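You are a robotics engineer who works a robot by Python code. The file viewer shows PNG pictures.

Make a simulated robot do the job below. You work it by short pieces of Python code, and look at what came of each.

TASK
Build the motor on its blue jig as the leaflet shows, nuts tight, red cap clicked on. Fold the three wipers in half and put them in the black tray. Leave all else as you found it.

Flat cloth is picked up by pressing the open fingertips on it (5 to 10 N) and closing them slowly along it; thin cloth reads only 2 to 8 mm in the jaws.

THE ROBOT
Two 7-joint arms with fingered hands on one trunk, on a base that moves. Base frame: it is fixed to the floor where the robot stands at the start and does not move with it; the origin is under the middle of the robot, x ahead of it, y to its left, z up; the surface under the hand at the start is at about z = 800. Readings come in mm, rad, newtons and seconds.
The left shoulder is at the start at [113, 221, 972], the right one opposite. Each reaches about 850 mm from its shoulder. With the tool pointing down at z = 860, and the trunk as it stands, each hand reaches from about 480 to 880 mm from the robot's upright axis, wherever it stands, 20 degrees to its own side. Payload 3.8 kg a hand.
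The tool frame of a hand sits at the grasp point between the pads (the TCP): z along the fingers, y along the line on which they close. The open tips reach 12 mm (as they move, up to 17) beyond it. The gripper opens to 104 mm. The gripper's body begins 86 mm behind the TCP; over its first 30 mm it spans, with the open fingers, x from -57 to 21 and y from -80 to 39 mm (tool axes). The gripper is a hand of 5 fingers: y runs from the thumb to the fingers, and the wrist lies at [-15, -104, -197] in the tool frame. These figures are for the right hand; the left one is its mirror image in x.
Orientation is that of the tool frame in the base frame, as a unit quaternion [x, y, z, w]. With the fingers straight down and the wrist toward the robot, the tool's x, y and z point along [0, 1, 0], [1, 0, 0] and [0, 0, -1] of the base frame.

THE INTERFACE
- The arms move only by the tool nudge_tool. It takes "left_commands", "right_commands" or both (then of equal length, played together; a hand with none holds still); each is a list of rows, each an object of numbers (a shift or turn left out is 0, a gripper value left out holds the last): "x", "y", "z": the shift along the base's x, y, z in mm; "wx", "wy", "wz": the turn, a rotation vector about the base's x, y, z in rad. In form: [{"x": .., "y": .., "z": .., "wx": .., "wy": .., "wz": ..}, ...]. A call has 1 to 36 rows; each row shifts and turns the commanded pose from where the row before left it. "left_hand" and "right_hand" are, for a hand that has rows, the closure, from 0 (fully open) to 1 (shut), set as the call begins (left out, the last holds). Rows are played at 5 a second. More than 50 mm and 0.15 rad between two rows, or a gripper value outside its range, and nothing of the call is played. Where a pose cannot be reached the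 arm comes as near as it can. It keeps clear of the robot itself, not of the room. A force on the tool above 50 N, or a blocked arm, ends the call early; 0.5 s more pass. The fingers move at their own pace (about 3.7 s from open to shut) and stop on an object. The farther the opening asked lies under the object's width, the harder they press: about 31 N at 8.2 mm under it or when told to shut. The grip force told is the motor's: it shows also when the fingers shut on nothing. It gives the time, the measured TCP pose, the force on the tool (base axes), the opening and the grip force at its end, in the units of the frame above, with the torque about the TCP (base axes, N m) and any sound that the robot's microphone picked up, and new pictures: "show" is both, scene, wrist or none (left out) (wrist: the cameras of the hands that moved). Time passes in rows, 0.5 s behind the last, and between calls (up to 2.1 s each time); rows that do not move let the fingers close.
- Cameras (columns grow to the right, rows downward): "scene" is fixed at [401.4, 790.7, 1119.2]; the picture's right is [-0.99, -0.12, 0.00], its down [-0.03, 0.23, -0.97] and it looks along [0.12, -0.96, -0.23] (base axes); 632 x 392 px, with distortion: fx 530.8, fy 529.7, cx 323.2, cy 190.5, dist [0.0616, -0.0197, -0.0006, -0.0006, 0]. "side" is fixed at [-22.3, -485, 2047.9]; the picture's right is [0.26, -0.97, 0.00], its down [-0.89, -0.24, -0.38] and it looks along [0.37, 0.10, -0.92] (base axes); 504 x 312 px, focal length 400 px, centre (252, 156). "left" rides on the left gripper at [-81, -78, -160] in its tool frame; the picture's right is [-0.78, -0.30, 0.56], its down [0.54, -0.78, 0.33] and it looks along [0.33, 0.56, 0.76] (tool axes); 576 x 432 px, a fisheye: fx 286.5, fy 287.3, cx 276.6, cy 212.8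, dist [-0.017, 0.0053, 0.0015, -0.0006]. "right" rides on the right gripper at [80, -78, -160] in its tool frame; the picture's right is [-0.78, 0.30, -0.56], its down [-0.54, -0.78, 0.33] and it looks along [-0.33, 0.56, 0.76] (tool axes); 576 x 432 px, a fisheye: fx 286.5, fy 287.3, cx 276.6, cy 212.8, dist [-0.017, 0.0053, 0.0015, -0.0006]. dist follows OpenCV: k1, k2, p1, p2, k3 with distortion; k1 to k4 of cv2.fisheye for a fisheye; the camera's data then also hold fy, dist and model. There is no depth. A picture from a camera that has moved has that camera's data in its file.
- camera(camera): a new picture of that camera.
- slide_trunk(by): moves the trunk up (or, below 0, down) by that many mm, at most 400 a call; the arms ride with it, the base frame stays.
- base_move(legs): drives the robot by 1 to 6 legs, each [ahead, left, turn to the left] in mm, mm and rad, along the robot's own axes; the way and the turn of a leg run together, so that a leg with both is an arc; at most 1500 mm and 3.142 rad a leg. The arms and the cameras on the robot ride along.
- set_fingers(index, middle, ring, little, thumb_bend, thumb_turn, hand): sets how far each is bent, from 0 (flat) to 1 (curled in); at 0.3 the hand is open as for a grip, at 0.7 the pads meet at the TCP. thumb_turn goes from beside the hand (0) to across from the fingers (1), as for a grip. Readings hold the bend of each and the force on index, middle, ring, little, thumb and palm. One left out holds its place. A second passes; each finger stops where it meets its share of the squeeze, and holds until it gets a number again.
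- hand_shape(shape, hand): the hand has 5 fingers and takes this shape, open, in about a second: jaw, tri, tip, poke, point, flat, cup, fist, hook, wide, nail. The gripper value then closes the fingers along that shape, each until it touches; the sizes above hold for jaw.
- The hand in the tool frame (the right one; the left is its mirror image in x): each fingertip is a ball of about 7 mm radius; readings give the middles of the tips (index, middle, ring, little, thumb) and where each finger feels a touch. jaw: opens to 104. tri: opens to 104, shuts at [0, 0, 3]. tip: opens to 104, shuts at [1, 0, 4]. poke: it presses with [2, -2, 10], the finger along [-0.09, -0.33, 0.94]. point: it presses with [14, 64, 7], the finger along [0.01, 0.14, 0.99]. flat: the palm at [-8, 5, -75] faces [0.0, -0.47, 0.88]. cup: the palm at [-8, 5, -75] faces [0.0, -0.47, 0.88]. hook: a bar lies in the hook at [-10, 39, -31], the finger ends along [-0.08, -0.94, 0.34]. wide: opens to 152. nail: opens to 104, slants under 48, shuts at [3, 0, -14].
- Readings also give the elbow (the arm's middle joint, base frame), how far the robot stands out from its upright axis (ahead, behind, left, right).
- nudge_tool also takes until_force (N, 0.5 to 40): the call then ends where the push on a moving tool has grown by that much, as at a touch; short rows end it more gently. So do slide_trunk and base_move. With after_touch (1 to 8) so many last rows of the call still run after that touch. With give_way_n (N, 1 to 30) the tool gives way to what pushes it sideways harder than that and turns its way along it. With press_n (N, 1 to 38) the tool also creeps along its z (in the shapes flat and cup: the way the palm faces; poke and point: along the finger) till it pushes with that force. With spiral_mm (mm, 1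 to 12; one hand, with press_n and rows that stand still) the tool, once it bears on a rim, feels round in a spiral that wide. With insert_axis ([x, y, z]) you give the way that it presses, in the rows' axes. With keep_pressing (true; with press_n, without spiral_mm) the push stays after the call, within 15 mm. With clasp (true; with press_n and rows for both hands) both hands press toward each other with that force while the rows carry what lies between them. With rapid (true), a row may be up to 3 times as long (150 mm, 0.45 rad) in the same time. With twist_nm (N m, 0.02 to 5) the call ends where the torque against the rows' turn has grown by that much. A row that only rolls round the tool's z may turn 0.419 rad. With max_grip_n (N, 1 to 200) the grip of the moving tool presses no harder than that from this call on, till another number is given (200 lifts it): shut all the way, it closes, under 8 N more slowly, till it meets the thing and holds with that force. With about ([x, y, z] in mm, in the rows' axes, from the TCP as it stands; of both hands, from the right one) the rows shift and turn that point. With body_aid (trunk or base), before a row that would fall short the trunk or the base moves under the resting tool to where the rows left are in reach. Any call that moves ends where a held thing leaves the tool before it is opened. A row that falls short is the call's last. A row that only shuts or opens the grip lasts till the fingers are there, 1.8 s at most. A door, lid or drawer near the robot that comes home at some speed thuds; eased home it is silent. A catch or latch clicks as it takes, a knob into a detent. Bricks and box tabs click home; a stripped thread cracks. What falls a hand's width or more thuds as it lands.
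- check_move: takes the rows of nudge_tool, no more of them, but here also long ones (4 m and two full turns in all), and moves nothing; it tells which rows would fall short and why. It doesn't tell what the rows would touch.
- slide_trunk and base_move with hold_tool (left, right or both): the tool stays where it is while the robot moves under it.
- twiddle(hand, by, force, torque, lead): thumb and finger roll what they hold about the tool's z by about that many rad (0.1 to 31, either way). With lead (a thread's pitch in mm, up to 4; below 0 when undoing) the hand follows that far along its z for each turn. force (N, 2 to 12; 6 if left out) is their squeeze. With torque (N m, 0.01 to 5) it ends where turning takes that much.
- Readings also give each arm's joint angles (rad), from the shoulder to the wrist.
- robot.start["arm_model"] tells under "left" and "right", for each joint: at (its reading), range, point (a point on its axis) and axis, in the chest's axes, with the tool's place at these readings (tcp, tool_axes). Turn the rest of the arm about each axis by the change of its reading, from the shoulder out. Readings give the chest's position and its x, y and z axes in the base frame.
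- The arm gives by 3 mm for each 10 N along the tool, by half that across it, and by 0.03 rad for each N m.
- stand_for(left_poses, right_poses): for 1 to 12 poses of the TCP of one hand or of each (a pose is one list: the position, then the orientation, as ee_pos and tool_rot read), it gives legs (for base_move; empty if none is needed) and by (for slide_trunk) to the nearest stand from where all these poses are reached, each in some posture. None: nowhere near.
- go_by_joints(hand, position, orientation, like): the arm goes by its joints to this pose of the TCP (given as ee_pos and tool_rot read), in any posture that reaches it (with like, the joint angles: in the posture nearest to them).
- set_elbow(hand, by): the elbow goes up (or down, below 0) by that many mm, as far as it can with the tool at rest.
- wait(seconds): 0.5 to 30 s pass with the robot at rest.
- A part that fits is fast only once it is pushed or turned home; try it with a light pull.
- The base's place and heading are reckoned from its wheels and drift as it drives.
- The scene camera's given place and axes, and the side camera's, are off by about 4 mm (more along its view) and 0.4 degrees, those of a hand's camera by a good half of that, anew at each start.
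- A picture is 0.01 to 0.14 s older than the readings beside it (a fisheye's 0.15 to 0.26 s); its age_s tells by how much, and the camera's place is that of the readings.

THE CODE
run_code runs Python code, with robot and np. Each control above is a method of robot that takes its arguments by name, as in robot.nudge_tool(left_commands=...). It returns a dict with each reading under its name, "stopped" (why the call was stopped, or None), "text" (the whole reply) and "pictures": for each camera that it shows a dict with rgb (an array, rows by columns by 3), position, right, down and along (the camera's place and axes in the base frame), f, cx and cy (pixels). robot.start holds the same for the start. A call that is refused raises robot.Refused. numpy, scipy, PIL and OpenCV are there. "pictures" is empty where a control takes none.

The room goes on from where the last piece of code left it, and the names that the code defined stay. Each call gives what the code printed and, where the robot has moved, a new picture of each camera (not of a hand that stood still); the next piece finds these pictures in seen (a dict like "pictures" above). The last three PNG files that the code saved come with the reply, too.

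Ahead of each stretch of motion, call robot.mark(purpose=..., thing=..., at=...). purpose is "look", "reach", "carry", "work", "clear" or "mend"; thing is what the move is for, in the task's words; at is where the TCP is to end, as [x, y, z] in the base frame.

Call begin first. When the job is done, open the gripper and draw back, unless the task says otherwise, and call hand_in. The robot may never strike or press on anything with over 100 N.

Request:
begin()

```text
The code runs in /workdir/runs/start0.
clock: 0.0
left_ee_pos: [457.0, 40.0, 1010.7]
left_tool_rot: [0.709, 0.705, -0.001, -0.002]
left_force: [0.0, 0.0, 0.0]
left_moment: [0.0, 0.0, 0.0]
left_width: 103.7
left_finger_force: 0.1
left_shape: jaw
left_bend: [0.3, 0.3, 0.3, 0.3, 0.3, 0.97]
left_finger forces: [0.0, 0.0, 0.0, 0.0, 0.0, 0.1]
left_fingertips: [[-5.8, 57.8, 2.2], [10.8, 58.5, 4.1], [28.2, 59.9, -0.2], [42.3, 56.5, -18.9], [-0.5, -58.6, 2.1]]
left_joint angles: [2.595, 0.639, -1.442, 2.042, 1.639, -1.686, 1.401]
left_elbow: [310.9, 372.0, 1127.9]
right_ee_pos: [405.1, -441.2, 1084.2]
right_tool_rot: [0.71, 0.705, 0.002, 0.001]
right_force: [0.0, 0.0, 0.0]
right_moment: [0.0, 0.0, 0.0]
right_width: 103.7
right_finger_force: 0.0
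right_shape: jaw
right_bend: [0.3, 0.3, 0.3, 0.3, 0.3, 0.97]
right_finger forces: [0.0, 0.1, 0.0, 0.0, 0.0, 0.1]
right_fingertips: [[5.6, 58.1, 2.7], [-11.2, 58.2, 4.2], [-28.1, 59.1, -0.5], [-43.2, 56.5, -19.5], [-0.2, -59.5, 2.2]]
right_joint angles: [1.178, 2.1, -0.136, 1.81, 2.086, -1.487, 0.145]
right_elbow: [30.0, -475.1, 1092.0]
trunk travel left (down, up): [-77.0, 380.0]
robot x, y, heading: [-1.8, -2.6, -0.002]
stands out: [540.0, 320.0, 430.0, 540.0]
chest position: [76.1, -0.1, 986.1]
chest axes: [[0.9308, 0.0001, -0.3656], [-0.0001, 1.0, 0.0001], [0.3656, -0.0001, 0.9308]]
at 0 s; pictures: scene, right, left, side
```

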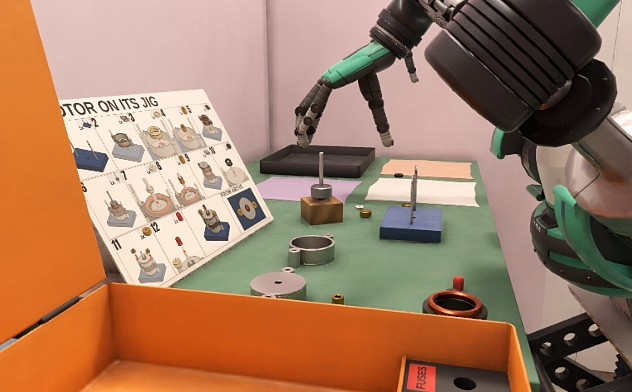

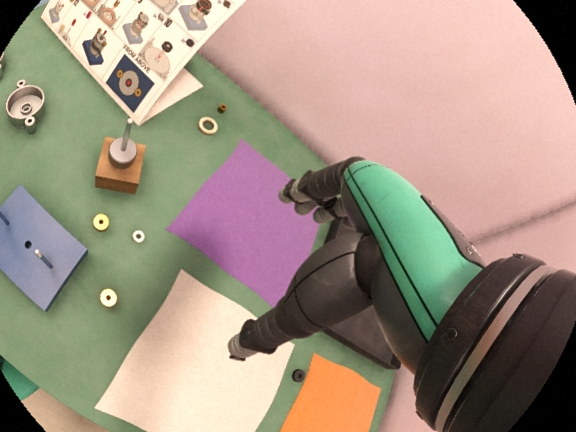

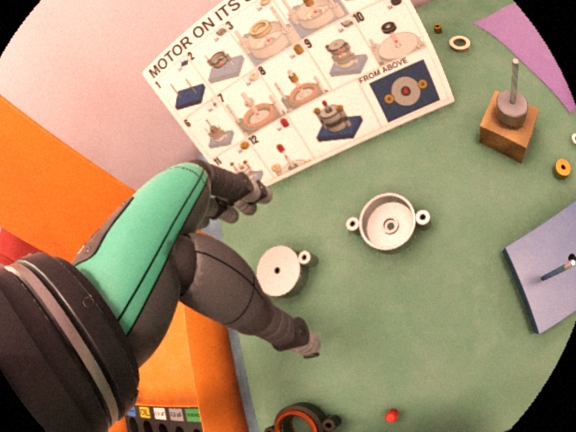

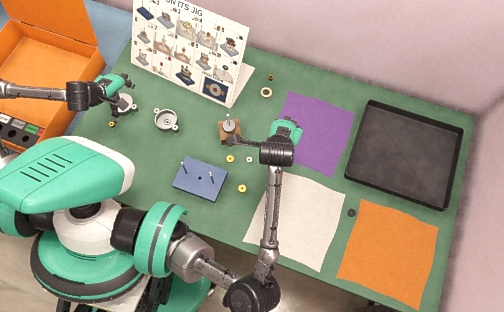

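```python
import numpy as np, cv2, os
from PIL import Image
print(robot.start.keys())
P=robot.start['pictures']
for k,v in P.items():
    print(k,{a:(b if a!='rgb' else b.shape) for a,b in v.items()})
def crop(img,box,s,name):
    x0,y0,x1,y1=box
    im=Image.fromarray(img[y0:y1,x0:x1]).resize((int((x1-x0)*s),int((y1-y0)*s)),Image.LANCZOS)
    im.save(name)
crop(P['left']['rgb'],(130,0,470,200),4,'a.png')
crop(P['scene']['rgb'],(50,80,290,300),5,'b.png')
crop(P['side']['rgb'],(0,0,504,312),3,'c.png')
print(robot.start['arm_model'])
print(os.getcwd())
```

```text
dict_keys(['stopped', 'text', 'clock', 'left_ee_pos', 'left_tool_rot', 'left_force', 'left_moment', 'left_width', 'left_finger_force', 'left_shape', 'left_bend', 'left_finger forces', 'left_fingertips', 'left_joint angles', 'left_elbow', 'right_ee_pos', 'right_tool_rot', 'right_force', 'right_moment', 'right_width', 'right_finger_force', 'right_shape', 'right_bend', 'right_finger forces', 'right_fingertips', 'right_joint angles', 'right_elbow', 'trunk travel left (down, up)', 'robot x, y, heading', 'stands out', 'chest position', 'chest axes', 'pictures', 'arm_model'])
scene {'position': array([ 401.4,  790.7, 1119.2]), 'right': array([-0.9922, -0.1243,  0.    ]), 'down': array([-0.0291,  0.2321, -0.9722]), 'along': array([ 0.1209, -0.9647, -0.234 ]), 'f': 530.8, 'cx': 323.2, 'cy': 190.5, 'fy': 529.7, 'dist': array([ 0.0616, -0.0197, -0.0006, -0.0006,  0.    ]), 'model': 'radial', 'age_s': 0.051, 'rgb': (392, 632, 3)}
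right {'position': array([ 327.6, -360.5, 1243.4]), 'right': array([ 0.2883, -0.7795,  0.556 ]), 'down': array([-0.7788, -0.5288, -0.3374]), 'along': array([ 0.5571, -0.3357, -0.7595]), 'f': 286.5, 'cx': 276.6, 'cy': 212.8, 'fy': 287.3, 'dist': array([-0.017 ,  0.0053,  0.0015, -0.0006]), 'model': 'fisheye', 'age_s': 0.229, 'rgb': (432, 576, 3)}
left {'position': array([ 379.3,  -39.8, 1170.8]), 'right': array([-0.3022, -0.7727, -0.5583]), 'down': array([-0.7745,  0.5404, -0.3287]), 'along': array([ 0.5556,  0.333 , -0.7618]), 'f': 286.5, 'cx': 276.6, 'cy': 212.8, 'fy': 287.3, 'dist': array([-0.017 ,  0.0053,  0.0015, -0.0006]), 'model': 'fisheye', 'age_s': 0.226, 'rgb': (432, 576, 3)}
side {'position': array([ -22.3, -485. , 2047.9]), 'right': array([ 0.2586, -0.966 ,  0.    ]), 'down': array([-0.8917, -0.2387, -0.3846]), 'along': array([ 0.3715,  0.0995, -0.9231]), 'f': 400.5, 'cx': 252.0, 'cy': 156.0, 'age_s': 0.089, 'rgb': (312, 504, 3)}
{'left': {'at': [2.59618, 0.63827, -1.44164, 2.04169, 1.63817, -1.68546, 1.40167], 'range': [[-1.15192, 2.96706], [-0.40143, 2.56563], [-2.56563, 2.56563], [0.03491, 2.51327], [-2.86234, 2.86234], [-2.00713, 2.00713], [-3.00197, 3.00197]], 'point': [[39.6, 152.2, 0.2], [39.6, 221.2, 0.2], [76.1, 273.4, 60.3], [167.1, 371.6, 217.6], [179.2, 273.8, 264.2], [176.1, 55.2, 308.4], [222.9, 55.1, 279.5]], 'axis': [[0.0, -1.0, 0.0001], [-0.855, 0.0001, 0.5186], [-0.4165, -0.5958, -0.6867], [0.8877, -0.1034, -0.4487], [0.014, 0.9801, -0.1982], [-0.5189, -0.1623, -0.8393], [-0.8507, 0.0018, 0.5256]], 'slides': [False, False, False, False, False, False, False], 'tcp': [344.9, 40.0, 162.4], 'tool_axes': [[0.0047, 1.0, 0.0043], [0.9317, -0.006, 0.3631], [0.3631, 0.0023, -0.9318]]}, 'right': {'at': [1.1781, 2.09911, -0.13701, 1.80903, 2.08514, -1.48737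, 0.14469], 'range': [[-1.15192, 2.96706], [-0.40143, 2.56563], [-2.56563, 2.56563], [0.03491, 2.51327], [-2.86234, 2.86234], [-2.00713, 2.00713], [-3.00197, 3.00197]], 'point': [[39.6, -152.0, 0.2], [39.6, -221.0, 0.2], [-1.2, -296.7, 17.1], [-82.0, -475.3, 82.2], [-30.7, -486.2, 177.8], [99.6, -455.6, 356.3], [146.6, -455.7, 327.7]], 'axis': [[0.0, -1.0, 0.0001], [-0.3825, -0.0001, -0.924], [-0.4658, -0.8636, 0.1929], [-0.7383, 0.4994, 0.4533], [0.584, 0.137, 0.8001], [0.0695, -0.9905, 0.1189], [0.8546, -0.0024, -0.5193]], 'slides': [False, False, False, False, False, False, False], 'tcp': [269.7, -440.9, 211.8], 'tool_axes': [[0.0054, 1.0, 0.0043], [0.929, -0.0066, 0.37], [0.37, 0.002, -0.929]]}}
/workdir/runs/start0
at 0 s; pictures: a.png, b.png, c.png
```

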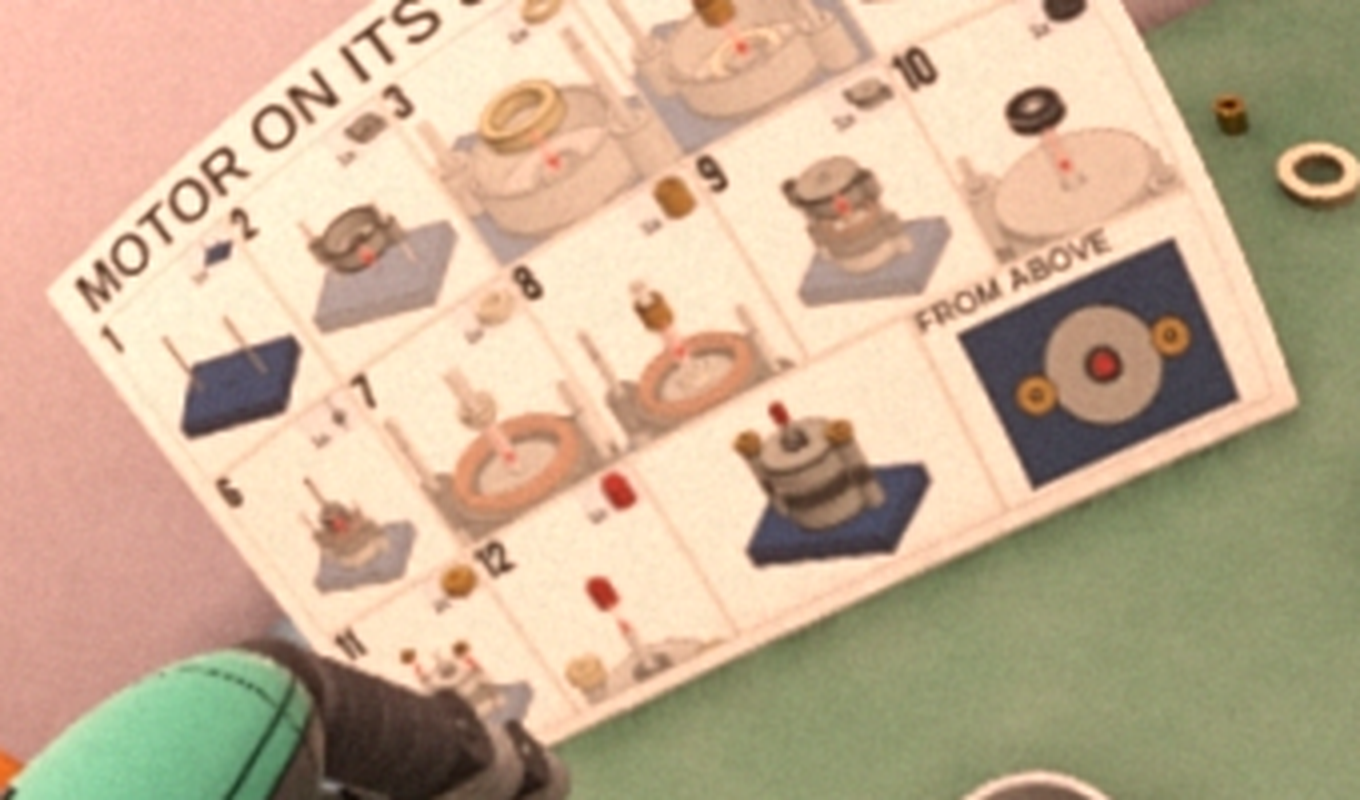

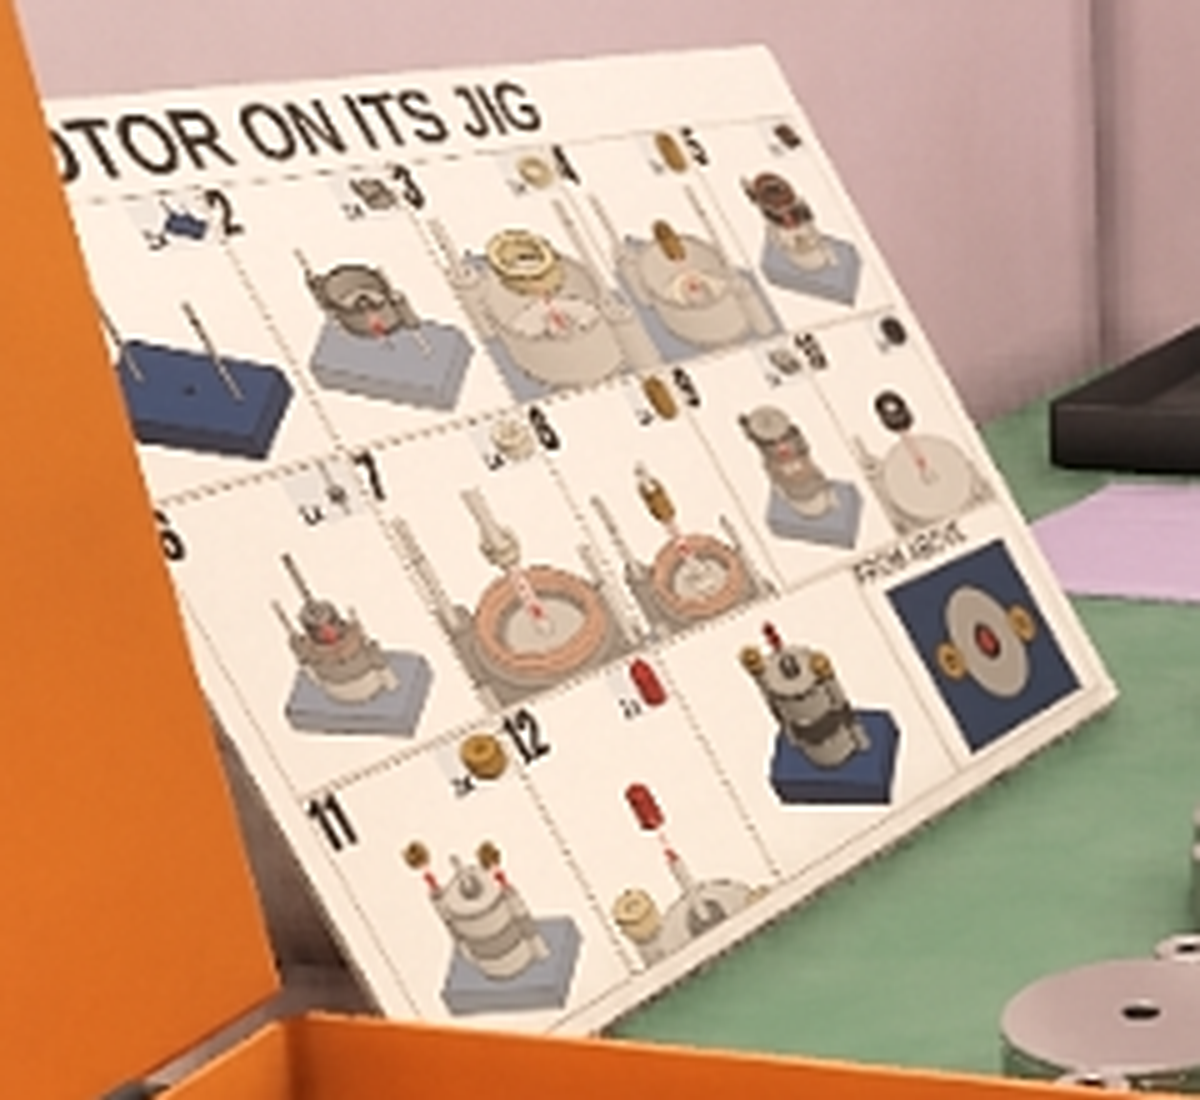

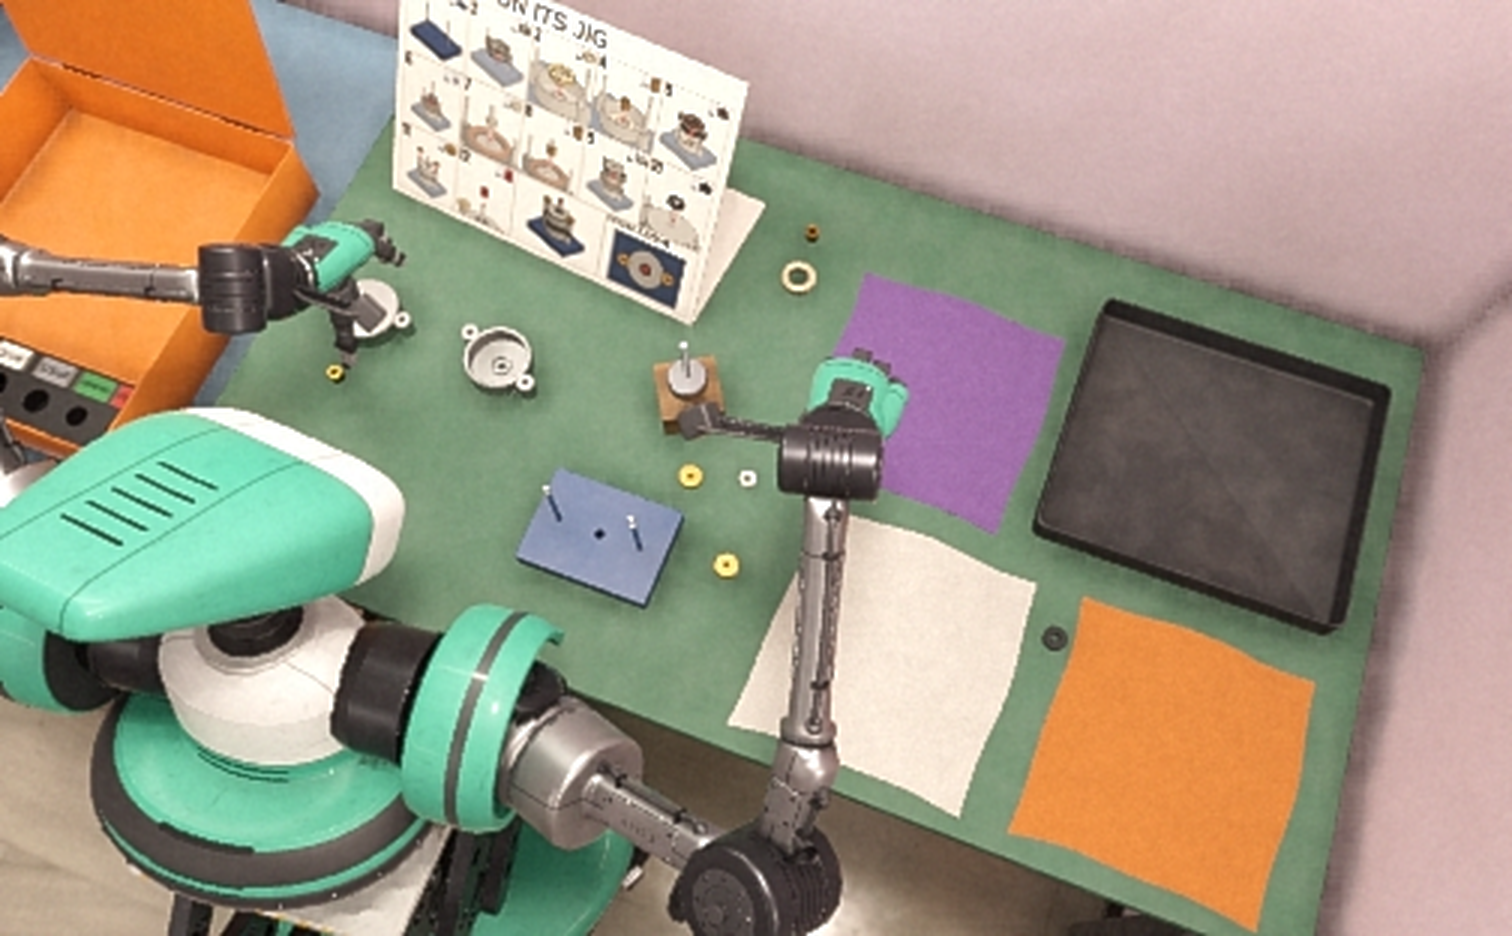

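```python
from scipy.spatial.transform import Rotation as Rot
def avg(cam,n=6):
    ps=[robot.camera(camera=cam)['pictures'][cam] for i in range(n)]
    p=dict(ps[-1]); p['rgb']=np.mean([q['rgb'].astype(float) for q in ps],0).round().astype(np.uint8)
    return p
def Rc(p): return np.array([p['right'],p['down'],p['along']],float)
def K(p): return np.array([[p['f'],0,p['cx']],[0,p.get('fy',p['f']),p['cy']],[0,0,1.]])
def proj(p,X):
    X=np.atleast_2d(np.array(X,float)); c=(X-p['position'])@Rc(p).T
    m=p.get('model')
    if m=='fisheye':
        r=np.hypot(c[:,0],c[:,1]); th=np.arctan2(r,c[:,2]); k=p['dist']
        td=th*(1+k[0]*th**2+k[1]*th**4+k[2]*th**6+k[3]*th**8)
        s=td/np.maximum(r,1e-9); x=c[:,0]*s; y=c[:,1]*s
    else:
        x=c[:,0]/c[:,2]; y=c[:,1]/c[:,2]
        if m=='radial':
            k1,k2,p1,p2,k3=p['dist']; r2=x*x+y*y; f=1+k1*r2+k2*r2**2+k3*r2**3
            x,y=x*f+2*p1*x*y+p2*(r2+2*x*x), y*f+p1*(r2+2*y*y)+2*p2*x*y
    return np.stack([p['f']*x+p['cx'],p.get('fy',p['f'])*y+p['cy']],1)
def ray(p,uv):
    u,v=uv; x=(u-p['cx'])/p['f']; y=(v-p['cy'])/p.get('fy',p['f']); m=p.get('model')
    if m=='fisheye':
        td=np.hypot(x,y); th=td; k=p['dist']
        for i in range(20): th=td/(1+k[0]*th**2+k[1]*th**4+k[2]*th**6+k[3]*th**8)
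        d=np.array([np.sin(th)*x/max(td,1e-9),np.sin(th)*y/max(td,1e-9),np.cos(th)])
    elif m=='radial':
        q=cv2.undistortPoints(np.array([[[u,v]]],float),K(p),np.array(p['dist']))[0,0]; d=np.array([q[0],q[1],1])
    else: d=np.array([x,y,1])
    d=Rc(p).T@d; return d/np.linalg.norm(d)
def onz(p,uv,z):
    d=ray(p,uv); return p['position']+d*(z-p['position'][2])/d[2]
def tri(*obs):
    A=np.zeros((3,3)); b=np.zeros(3)
    for p,uv in obs:
        d=ray(p,uv); M=np.eye(3)-np.outer(d,d); A+=M; b+=M@p['position']
    X=np.linalg.solve(A,b)
    return X.round(1),[np.round(proj(p,X)[0]-uv,1).tolist() for p,uv in obs]
def ortho(p,xr,yr,z,s=2,grid=None):
    # top view: up = +x, right = -y ; s px per mm
    xs=xr[1]-(np.arange(int((xr[1]-xr[0])*s))+.5)/s; ys=yr[1]-(np.arange(int((yr[1]-yr[0])*s))+.5)/s
    Y,X=np.meshgrid(ys,xs); uv=proj(p,np.stack([X.ravel(),Y.ravel(),np.full(X.size,z)],1)).astype(np.float32)
    im=cv2.remap(p['rgb'],uv[:,0].reshape(X.shape),uv[:,1].reshape(X.shape),cv2.INTER_CUBIC)
    if grid:
        ov=im.copy()
        for x in np.arange(np.ceil(xr[0]/grid)*grid,xr[1],grid):
            r=int((xr[1]-x)*s); cv2.line(ov,(0,r),(im.shape[1],r),(0,255,255),1)
        for y in np.arange(np.ceil(yr[0]/grid)*grid,yr[1],grid):
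            c=int((yr[1]-y)*s); cv2.line(ov,(c,0),(c,im.shape[0]),(0,255,255),1)
        im=cv2.addWeighted(im,.7,ov,.3,0)
        for x in np.arange(np.ceil(xr[0]/grid)*grid,xr[1],grid):
            r=int((xr[1]-x)*s); cv2.putText(im,str(int(x)),(2,r-2),0,.4,(255,255,0),1)
        for y in np.arange(np.ceil(yr[0]/grid)*grid,yr[1],grid):
            c=int((yr[1]-y)*s); cv2.putText(im,str(int(y)),(c+2,12),0,.4,(255,255,0),1)
    return im
def save(im,name): Image.fromarray(im).save(name)
def zoom(p,box,s,ticks=10):
    x0,y0,x1,y1=box
    M=np.array([[1/s,0,x0-0.5+0.5/s],[0,1/s,y0-0.5+0.5/s]])
    im=cv2.warpAffine(p['rgb'],M,(int((x1-x0)*s),int((y1-y0)*s)),flags=cv2.INTER_CUBIC|cv2.WARP_INVERSE_MAP)
    if ticks:
        for x in range(int(np.ceil(x0/ticks)*ticks),x1,ticks):
            c=int((x-x0+.5)*s); cv2.line(im,(c,0),(c,8),(0,255,255),1); cv2.putText(im,str(x),(c-10,20),0,.35,(0,255,255),1)
        for y in range(int(np.ceil(y0/ticks)*ticks),y1,ticks):
            r=int((y-y0+.5)*s); cv2.line(im,(0,r),(8,r),(0,255,255),1); cv2.putText(im,str(y),(10,r+4),0,.35,(0,255,255),1)
    return im
A0={c:avg(c,8) for c in ['scene','side','left','right']}
save(zoom(A0['left'],(230,0,576,432),3,20),'a.png')
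save(zoom(A0['right'],(0,0,320,400),3,20),'b.png')
save(zoom(A0['scene'],(230,130,510,330),5,10),'c.png')
```

```text
at 0 s; pictures: a.png, b.png, c.png
```

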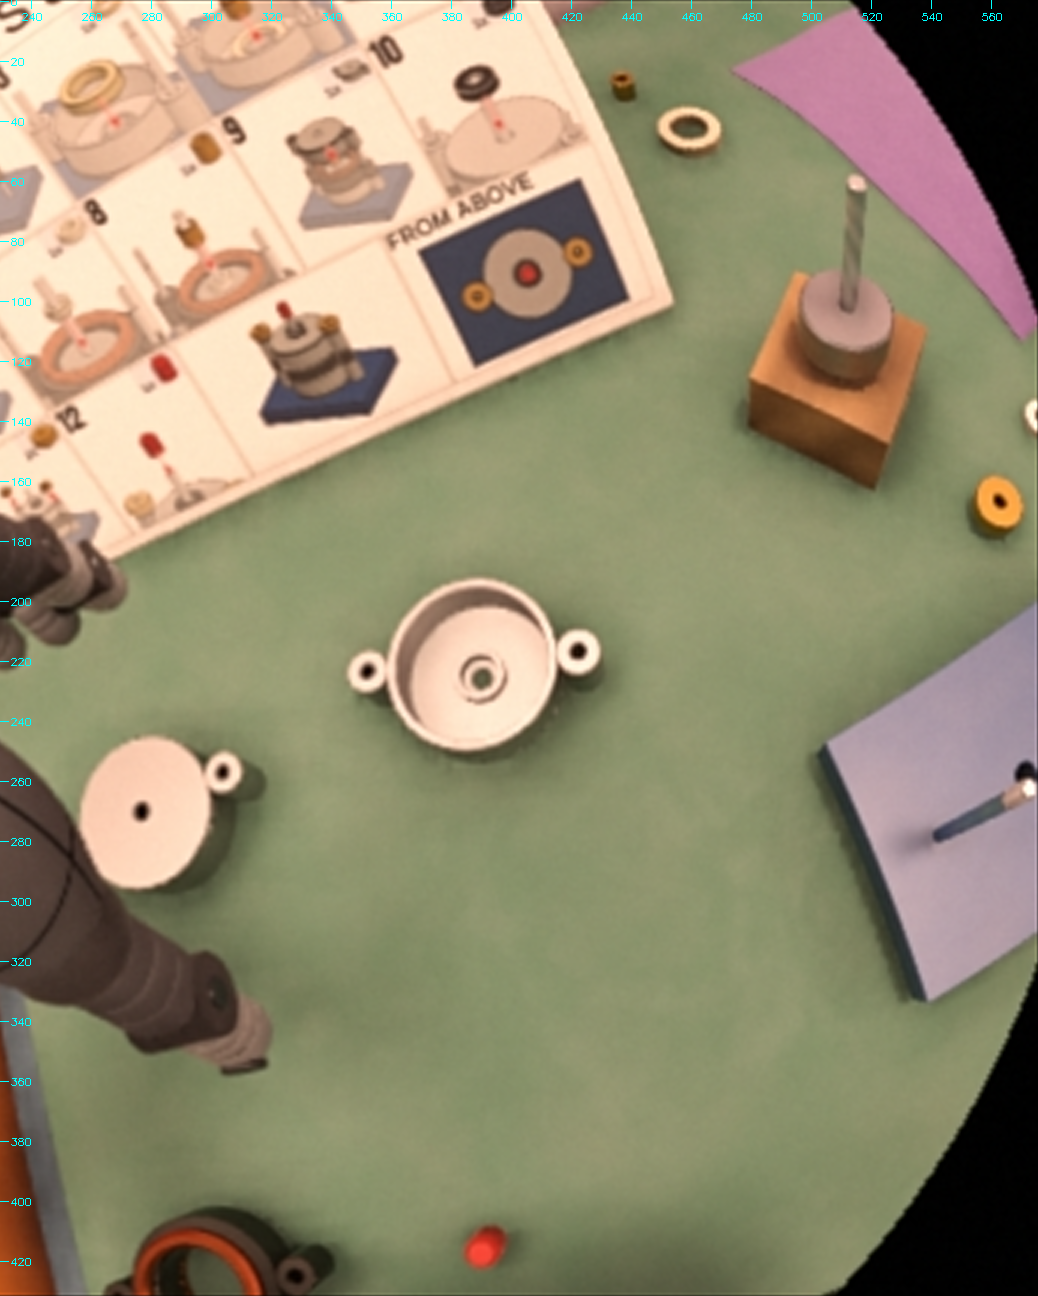

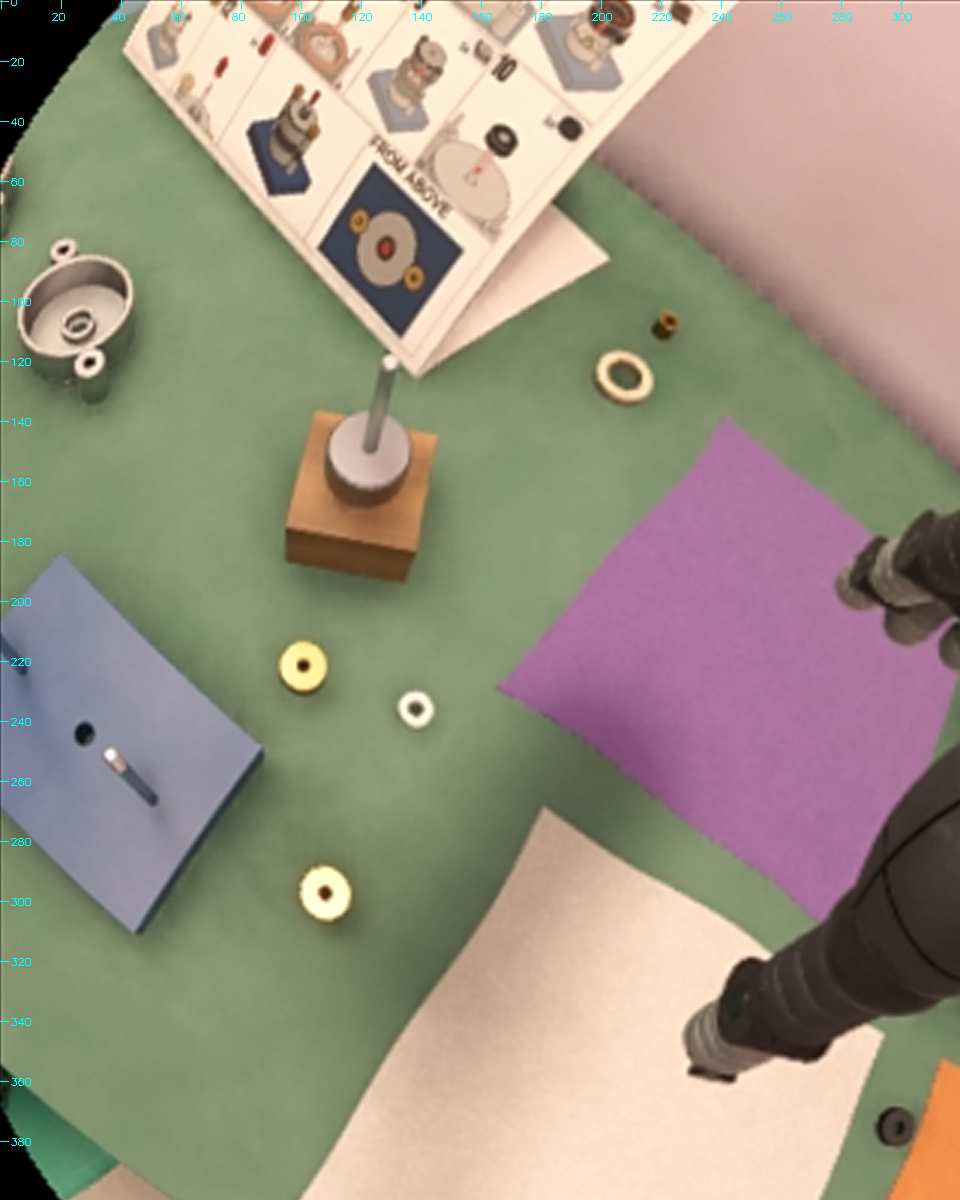

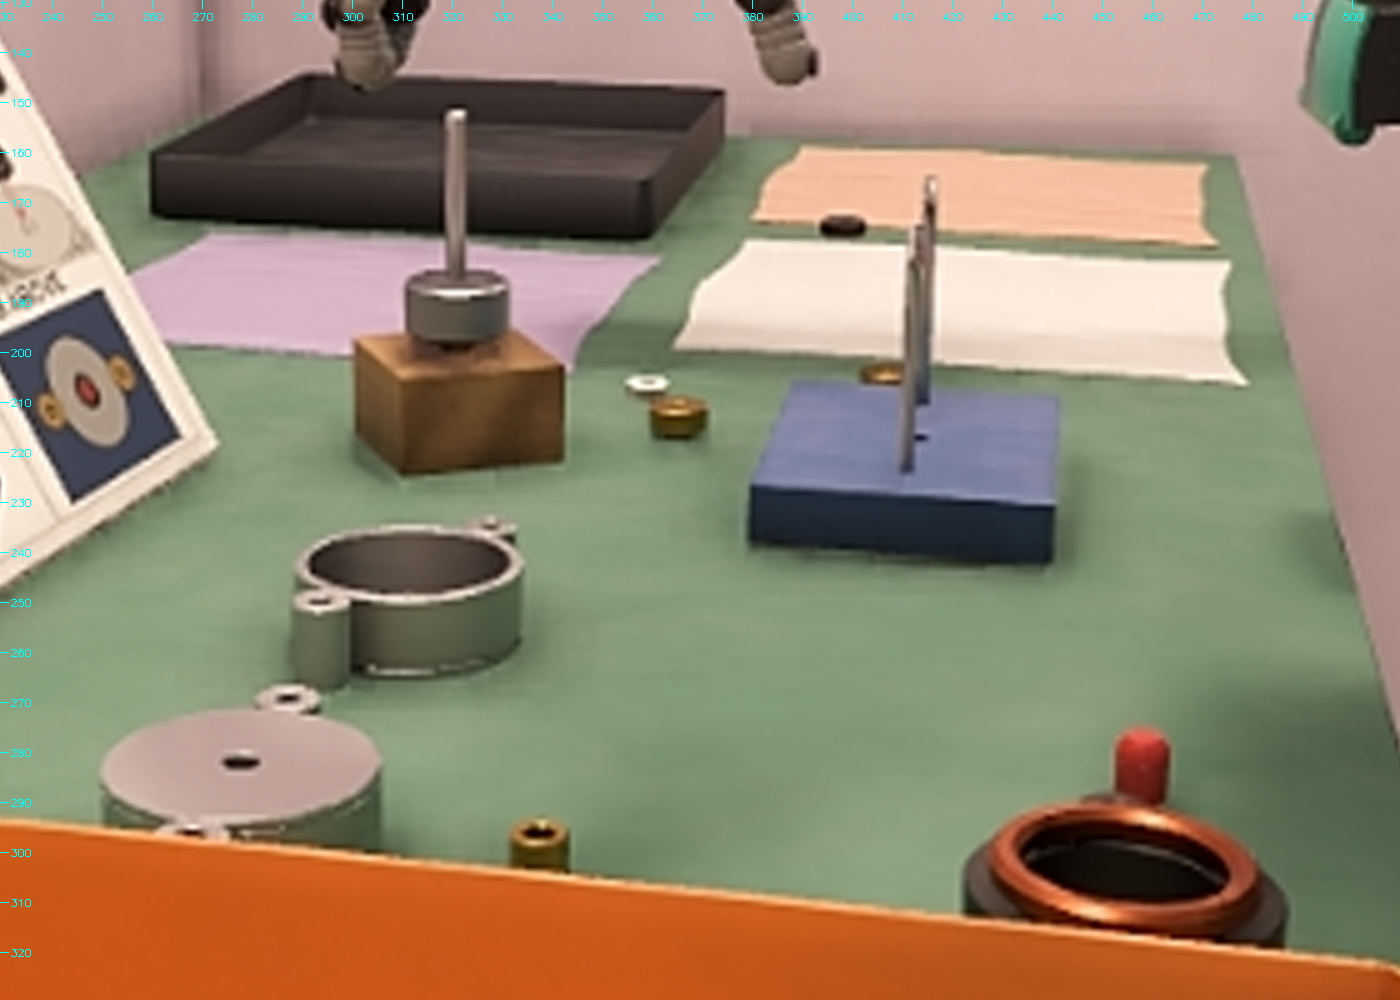

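```python
L,R,S,T=A0['left'],A0['right'],A0['scene'],A0['side']
def z3(x,y,x0,y0,s): return (x/s+x0-0.5,y/s+y0-0.5)
l=lambda x,y:z3(x,y,230,0,3); r=lambda x,y:z3(x,y,0,0,3); sc=lambda x,y:z3(x,y,230,130,5); t=lambda x,y:z3(x,y,0,0,3)
F={}
F['rotor tip']=[(L,l(857,183)),(R,r(390,362)),(S,sc(456,114)),(T,t(684,345))]
F['nutA']=[(L,l(999,501)),(R,r(303,665)),(S,sc(679,403)),(T,t(690,475))]
F['nutB']=[(R,r(325,893)),(S,sc(886,370)),(T,t(726,564))]
F['washer']=[(R,r(416,709)),(S,sc(647,382)),(T,t(747,478))]
F['black']=[(R,r(898,1127)),(S,sc(843,221)),(T,t(1055,637))]
F['ring']=[(L,l(689,128)),(R,r(624,376)),(T,t(799,276))]
F['bushF']=[(L,l(622,78)),(R,r(669,320)),(T,t(812,230))]
F['bushN']=[(S,sc(540,829)),(T,t(335,371))]
F['earA']=[(L,l(367,671)),(R,r(64,250)),(S,sc(320,601)),(T,t(469,331))]
F['earB']=[(L,l(578,651)),(R,r(90,362)),(S,sc(491,524)),(T,t(526,382))]
F['top c']=[(L,l(142,811)),(S,sc(241,762))]
F['top ear']=[(L,l(223,772)),(S,sc(288,698)),(T,t(402,319))]
F['jig hole']=[(L,l(1025,772)),(R,r(84,733)),(S,sc(920,437)),(T,t(599,534))]
F['studL base']=[(L,l(938,836)),(R,r(22,671)),(S,sc(907,470)),(T,t(559,519))]
F['studR base']=[(R,r(153,802)),(S,sc(923,403)),(T,t(639,548))]
F['studL tip']=[(L,l(1029,789)),(S,sc(916,228)),(T,t(547,489))]
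F['studR tip']=[(R,r(111,754)),(S,sc(931,179)),(T,t(631,520))]
F['cap']=[(L,l(482,1250)),(S,sc(1142,735))]
F['white c']=[(R,r(544,806)),(S,sc(673,349))]
F['purple c']=[(R,r(497,688)),(L,l(1023,340)),(S,sc(572,370))]
F['purple c2']=[(R,r(726,417)),(L,l(731,70)),(T,t(866,273))]
F['leaf br']=[(R,r(416,378)),(L,l(674,303)),(S,sc(218,445)),(T,t(692,324))]
for k,v in F.items(): print(k,*tri(*v))
save(ortho(T,(130,800),(-1050,300),800,1.1,50),'c.png')
```

```text
rotor tip [ 537.2 -257.1  941.5] [[-1.7, -5.0], [-2.5, 0.0], [0.3, 1.3], [0.4, 0.6]]
nutA [ 445.5 -282.9  816.3] [[-0.2, -5.5], [-2.6, -0.7], [0.7, 1.4], [0.1, 0.7]]
nutB [ 357.8 -350.3  818.5] [[-0.7, -1.8], [0.9, 0.1], [0.6, 0.1]]
washer [ 463.  -345.8  810.6] [[-1.2, -1.5], [0.5, 0.1], [0.8, 0.1]]
black [ 370.7 -704.6  812.5] [[0.1, -2.1], [1.2, -0.1], [0.2, 0.2]]
ring [ 731.5 -338.1  804.4] [[-1.9, -2.2], [-2.2, 0.1], [0.9, 0.9]]
bushF [ 793.3 -339.   813.2] [[-1.9, -2.1], [-2.3, 0.2], [1.1, 0.9]]
bushN [463.7 146.  821.6] [[-0.3, -0.1], [-0.1, 0.1]]
earA [547.7  10.4 830.4] [[0.6, -3.9], [-3.0, -0.1], [-0.9, 1.2], [0.4, 0.4]]
earB [502.5 -73.  830.1] [[0.8, -4.8], [-2.7, 0.2], [-0.4, 1.3], [-0.1, 0.3]]
top c [543.3 140.3 833.1] [[-0.3, -0.6], [0.7, 0.4]]
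top ear [540.4  92.8 832.7] [[0.0, -1.9], [0.2, 0.2], [-0.5, 0.5]]
jig hole [ 350.9 -208.3  827.2] [[1.2, -4.7], [-2.6, -0.3], [-0.0, 1.3], [-0.1, 0.4]]
studL base [ 355.8 -161.3  827.8] [[1.3, -5.7], [-2.5, -1.1], [0.9, 1.4], [-0.1, 0.4]]
studR base [ 347.2 -257.6  829.5] [[-1.3, -1.7], [0.3, 0.1], [0.8, 0.3]]
studL tip [ 355.2 -161.   920.3] [[0.6, -5.9], [1.5, 0.9], [-0.9, 0.0]]
studR tip [ 347.2 -257.4  921.1] [[-1.2, -0.9], [0.6, 0.4], [0.7, -0.3]]
cap [298.7  70.1 825.5] [[-0.3, -1.2], [1.2, -0.2]]
white c [ 456.  -432.8  803.6] [[0.3, -0.5], [0.3, 0.2]]
purple c [ 497.3 -378.2  802.8] [[-1.8, 0.1], [-0.5, -4.6], [1.2, 1.6]]
purple c2 [ 761.1 -414.3  798. ] [[-2.4, 0.2], [-1.5, -2.3], [0.9, 0.8]]
leaf br [ 633.3 -230.6  806.5] [[-2.4, -0.5], [-0.4, -4.4], [-0.3, 1.4], [0.3, 1.0]]
at 0 s; pictures: c.png
```

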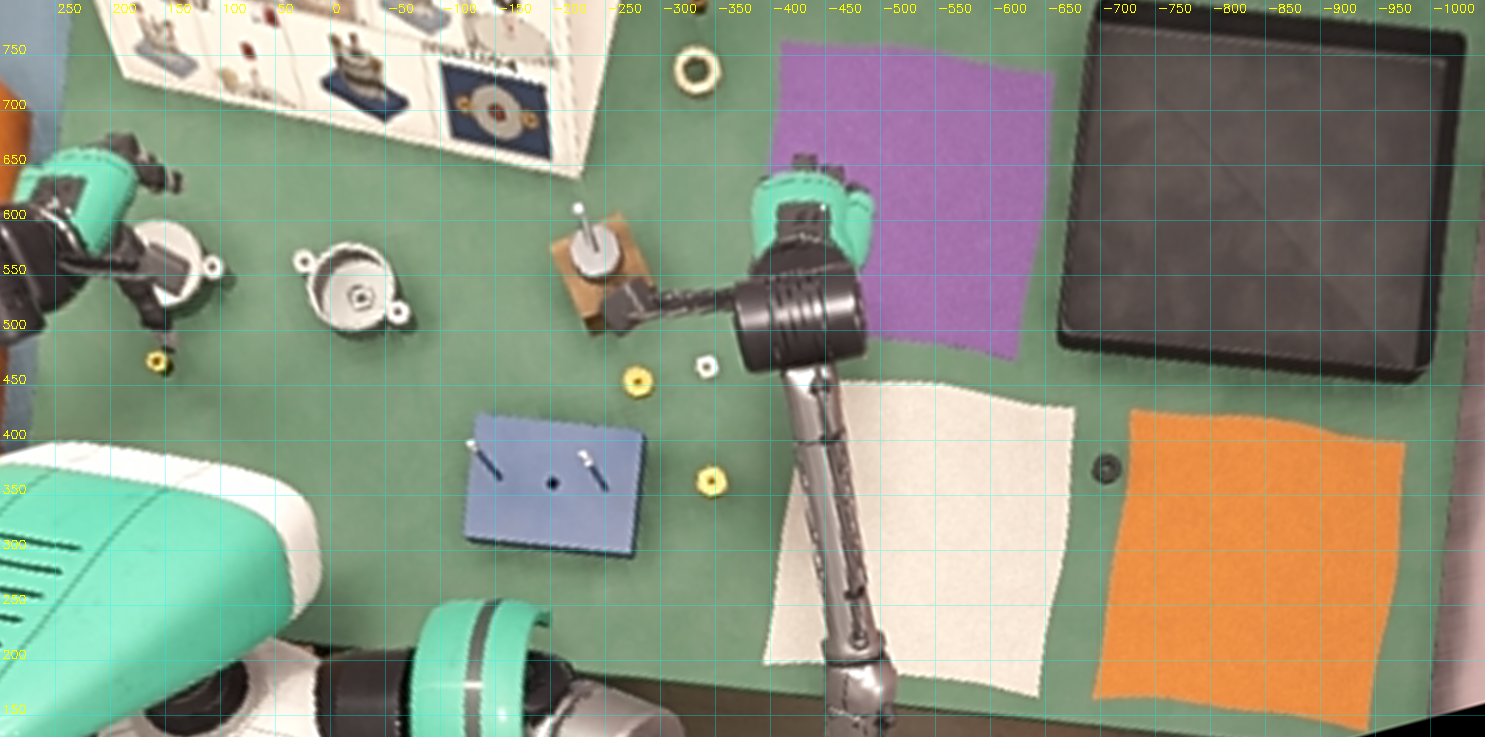

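```python
from scipy.optimize import least_squares
def adj(p,d):
    q=dict(p); Rm=Rot.from_rotvec(d[3:6]).as_matrix()
    q['position']=p['position']+d[:3]
    for k in('right','down','along'): q[k]=Rm@p[k]
    return q
cams=[L,R,S,T]; ci={id(c):i for i,c in enumerate(cams)}
names=list(F); X0=np.array([tri(*F[k])[0] for k in names])
sig=[(4,.007),(4,.007),(4,.007),(4,.007)]
def res(v):
    cs=[adj(c,v[6*i:6*i+6]) for i,c in enumerate(cams)]; X=v[24:].reshape(-1,3); o=[]
    for j,k in enumerate(names):
        for p,uv in F[k]: o+=list((proj(cs[ci[id(p)]],X[j])[0]-uv)/0.4)
    for i in range(4): o+=list(v[6*i:6*i+3]/sig[i][0])+list(v[6*i+3:6*i+6]/sig[i][1])
    return np.array(o)
so=least_squares(res,np.r_[np.zeros(24),X0.ravel()],loss='soft_l1',x_scale='jac')
print(so.x[:24].reshape(4,6).round(4)); print(np.std(res(so.x))*0.4)
L1,R1,S1,T1=[adj(c,so.x[6*i:6*i+6]) for i,c in enumerate(cams)]
for k,X in zip(names,so.x[24:].reshape(-1,3)): print(k,X.round(1))
# leaflet plane
br=so.x[24:].reshape(-1,3)[names.index('leaf br')]
tr=tri((S1,(50+765/5-.5,80+45/5-.5)),(T1,t(747,82)))[0]
bl=onz(T1,t(393,188),br[2])
print(br,tr,bl)
def plane(p,o,ex,ey,w,h):
    U,V=np.meshgrid((np.arange(w)+.5)/w,(np.arange(h)+.5)/h)
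    X=o+U.ravel()[:,None]*ex+V.ravel()[:,None]*ey
    uv=proj(p,X).astype(np.float32)
    return cv2.remap(p['rgb'],uv[:,0].reshape(h,w),uv[:,1].reshape(h,w),cv2.INTER_LANCZOS4)
o=bl+(tr-br)
for p,n in((L1,'a'),(S1,'b'),(T1,'c')): save(plane(p,o,br-bl,br-tr,1400,990),n+'.png')
```

```text
[[-1.4920e-01 -4.9916e+00  1.8422e+00 -7.0000e-03 -2.8000e-03  5.0000e-03]
 [-2.1754e+00  1.0843e+00 -2.7130e-01  5.0000e-04  2.3000e-03  7.5000e-03]
 [ 1.1487e+00  3.1616e+00  4.6920e-01 -1.0000e-04 -2.4000e-03 -6.4000e-03]
 [ 9.8440e-01 -4.0770e-01 -2.1132e+00 -6.0000e-04  3.4000e-03 -1.7000e-03]]
0.19264797611775633
rotor tip [ 533.  -258.4  944.6]
nutA [ 442.3 -285.1  818.5]
nutB [ 353.3 -350.8  818.1]
washer [ 458.6 -346.2  810.6]
black [ 366.4 -704.6  811.9]
ring [ 722.4 -338.   813.6]
bushF [ 783.4 -338.7  822. ]
bushN [461.5 142.9 819.4]
earA [544.4   7.1 831.3]
earB [499.2 -75.7 831.5]
top c [543.5 135.1 831.2]
top ear [539.3  88.4 831.2]
jig hole [ 348.6 -211.5  828.6]
studL base [ 352.8 -164.7  828.7]
studR base [ 342.7 -258.8  828.9]
studL tip [ 352.6 -165.8  920.5]
studR tip [ 343.3 -258.   921.4]
cap [296.1  64.  821.5]
white c [ 451.6 -430.2  804.7]
purple c [ 494.3 -378.1  807. ]
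purple c2 [ 753.  -413.   806.6]
leaf br [ 628.8 -232.1  809.2]
[ 628.76870534 -232.09600075  809.24079089] [ 773.9 -262.7 1070. ] [718.93942392 176.73099759 809.24079089]
at 0 s; pictures: a.png, b.png, c.png
```

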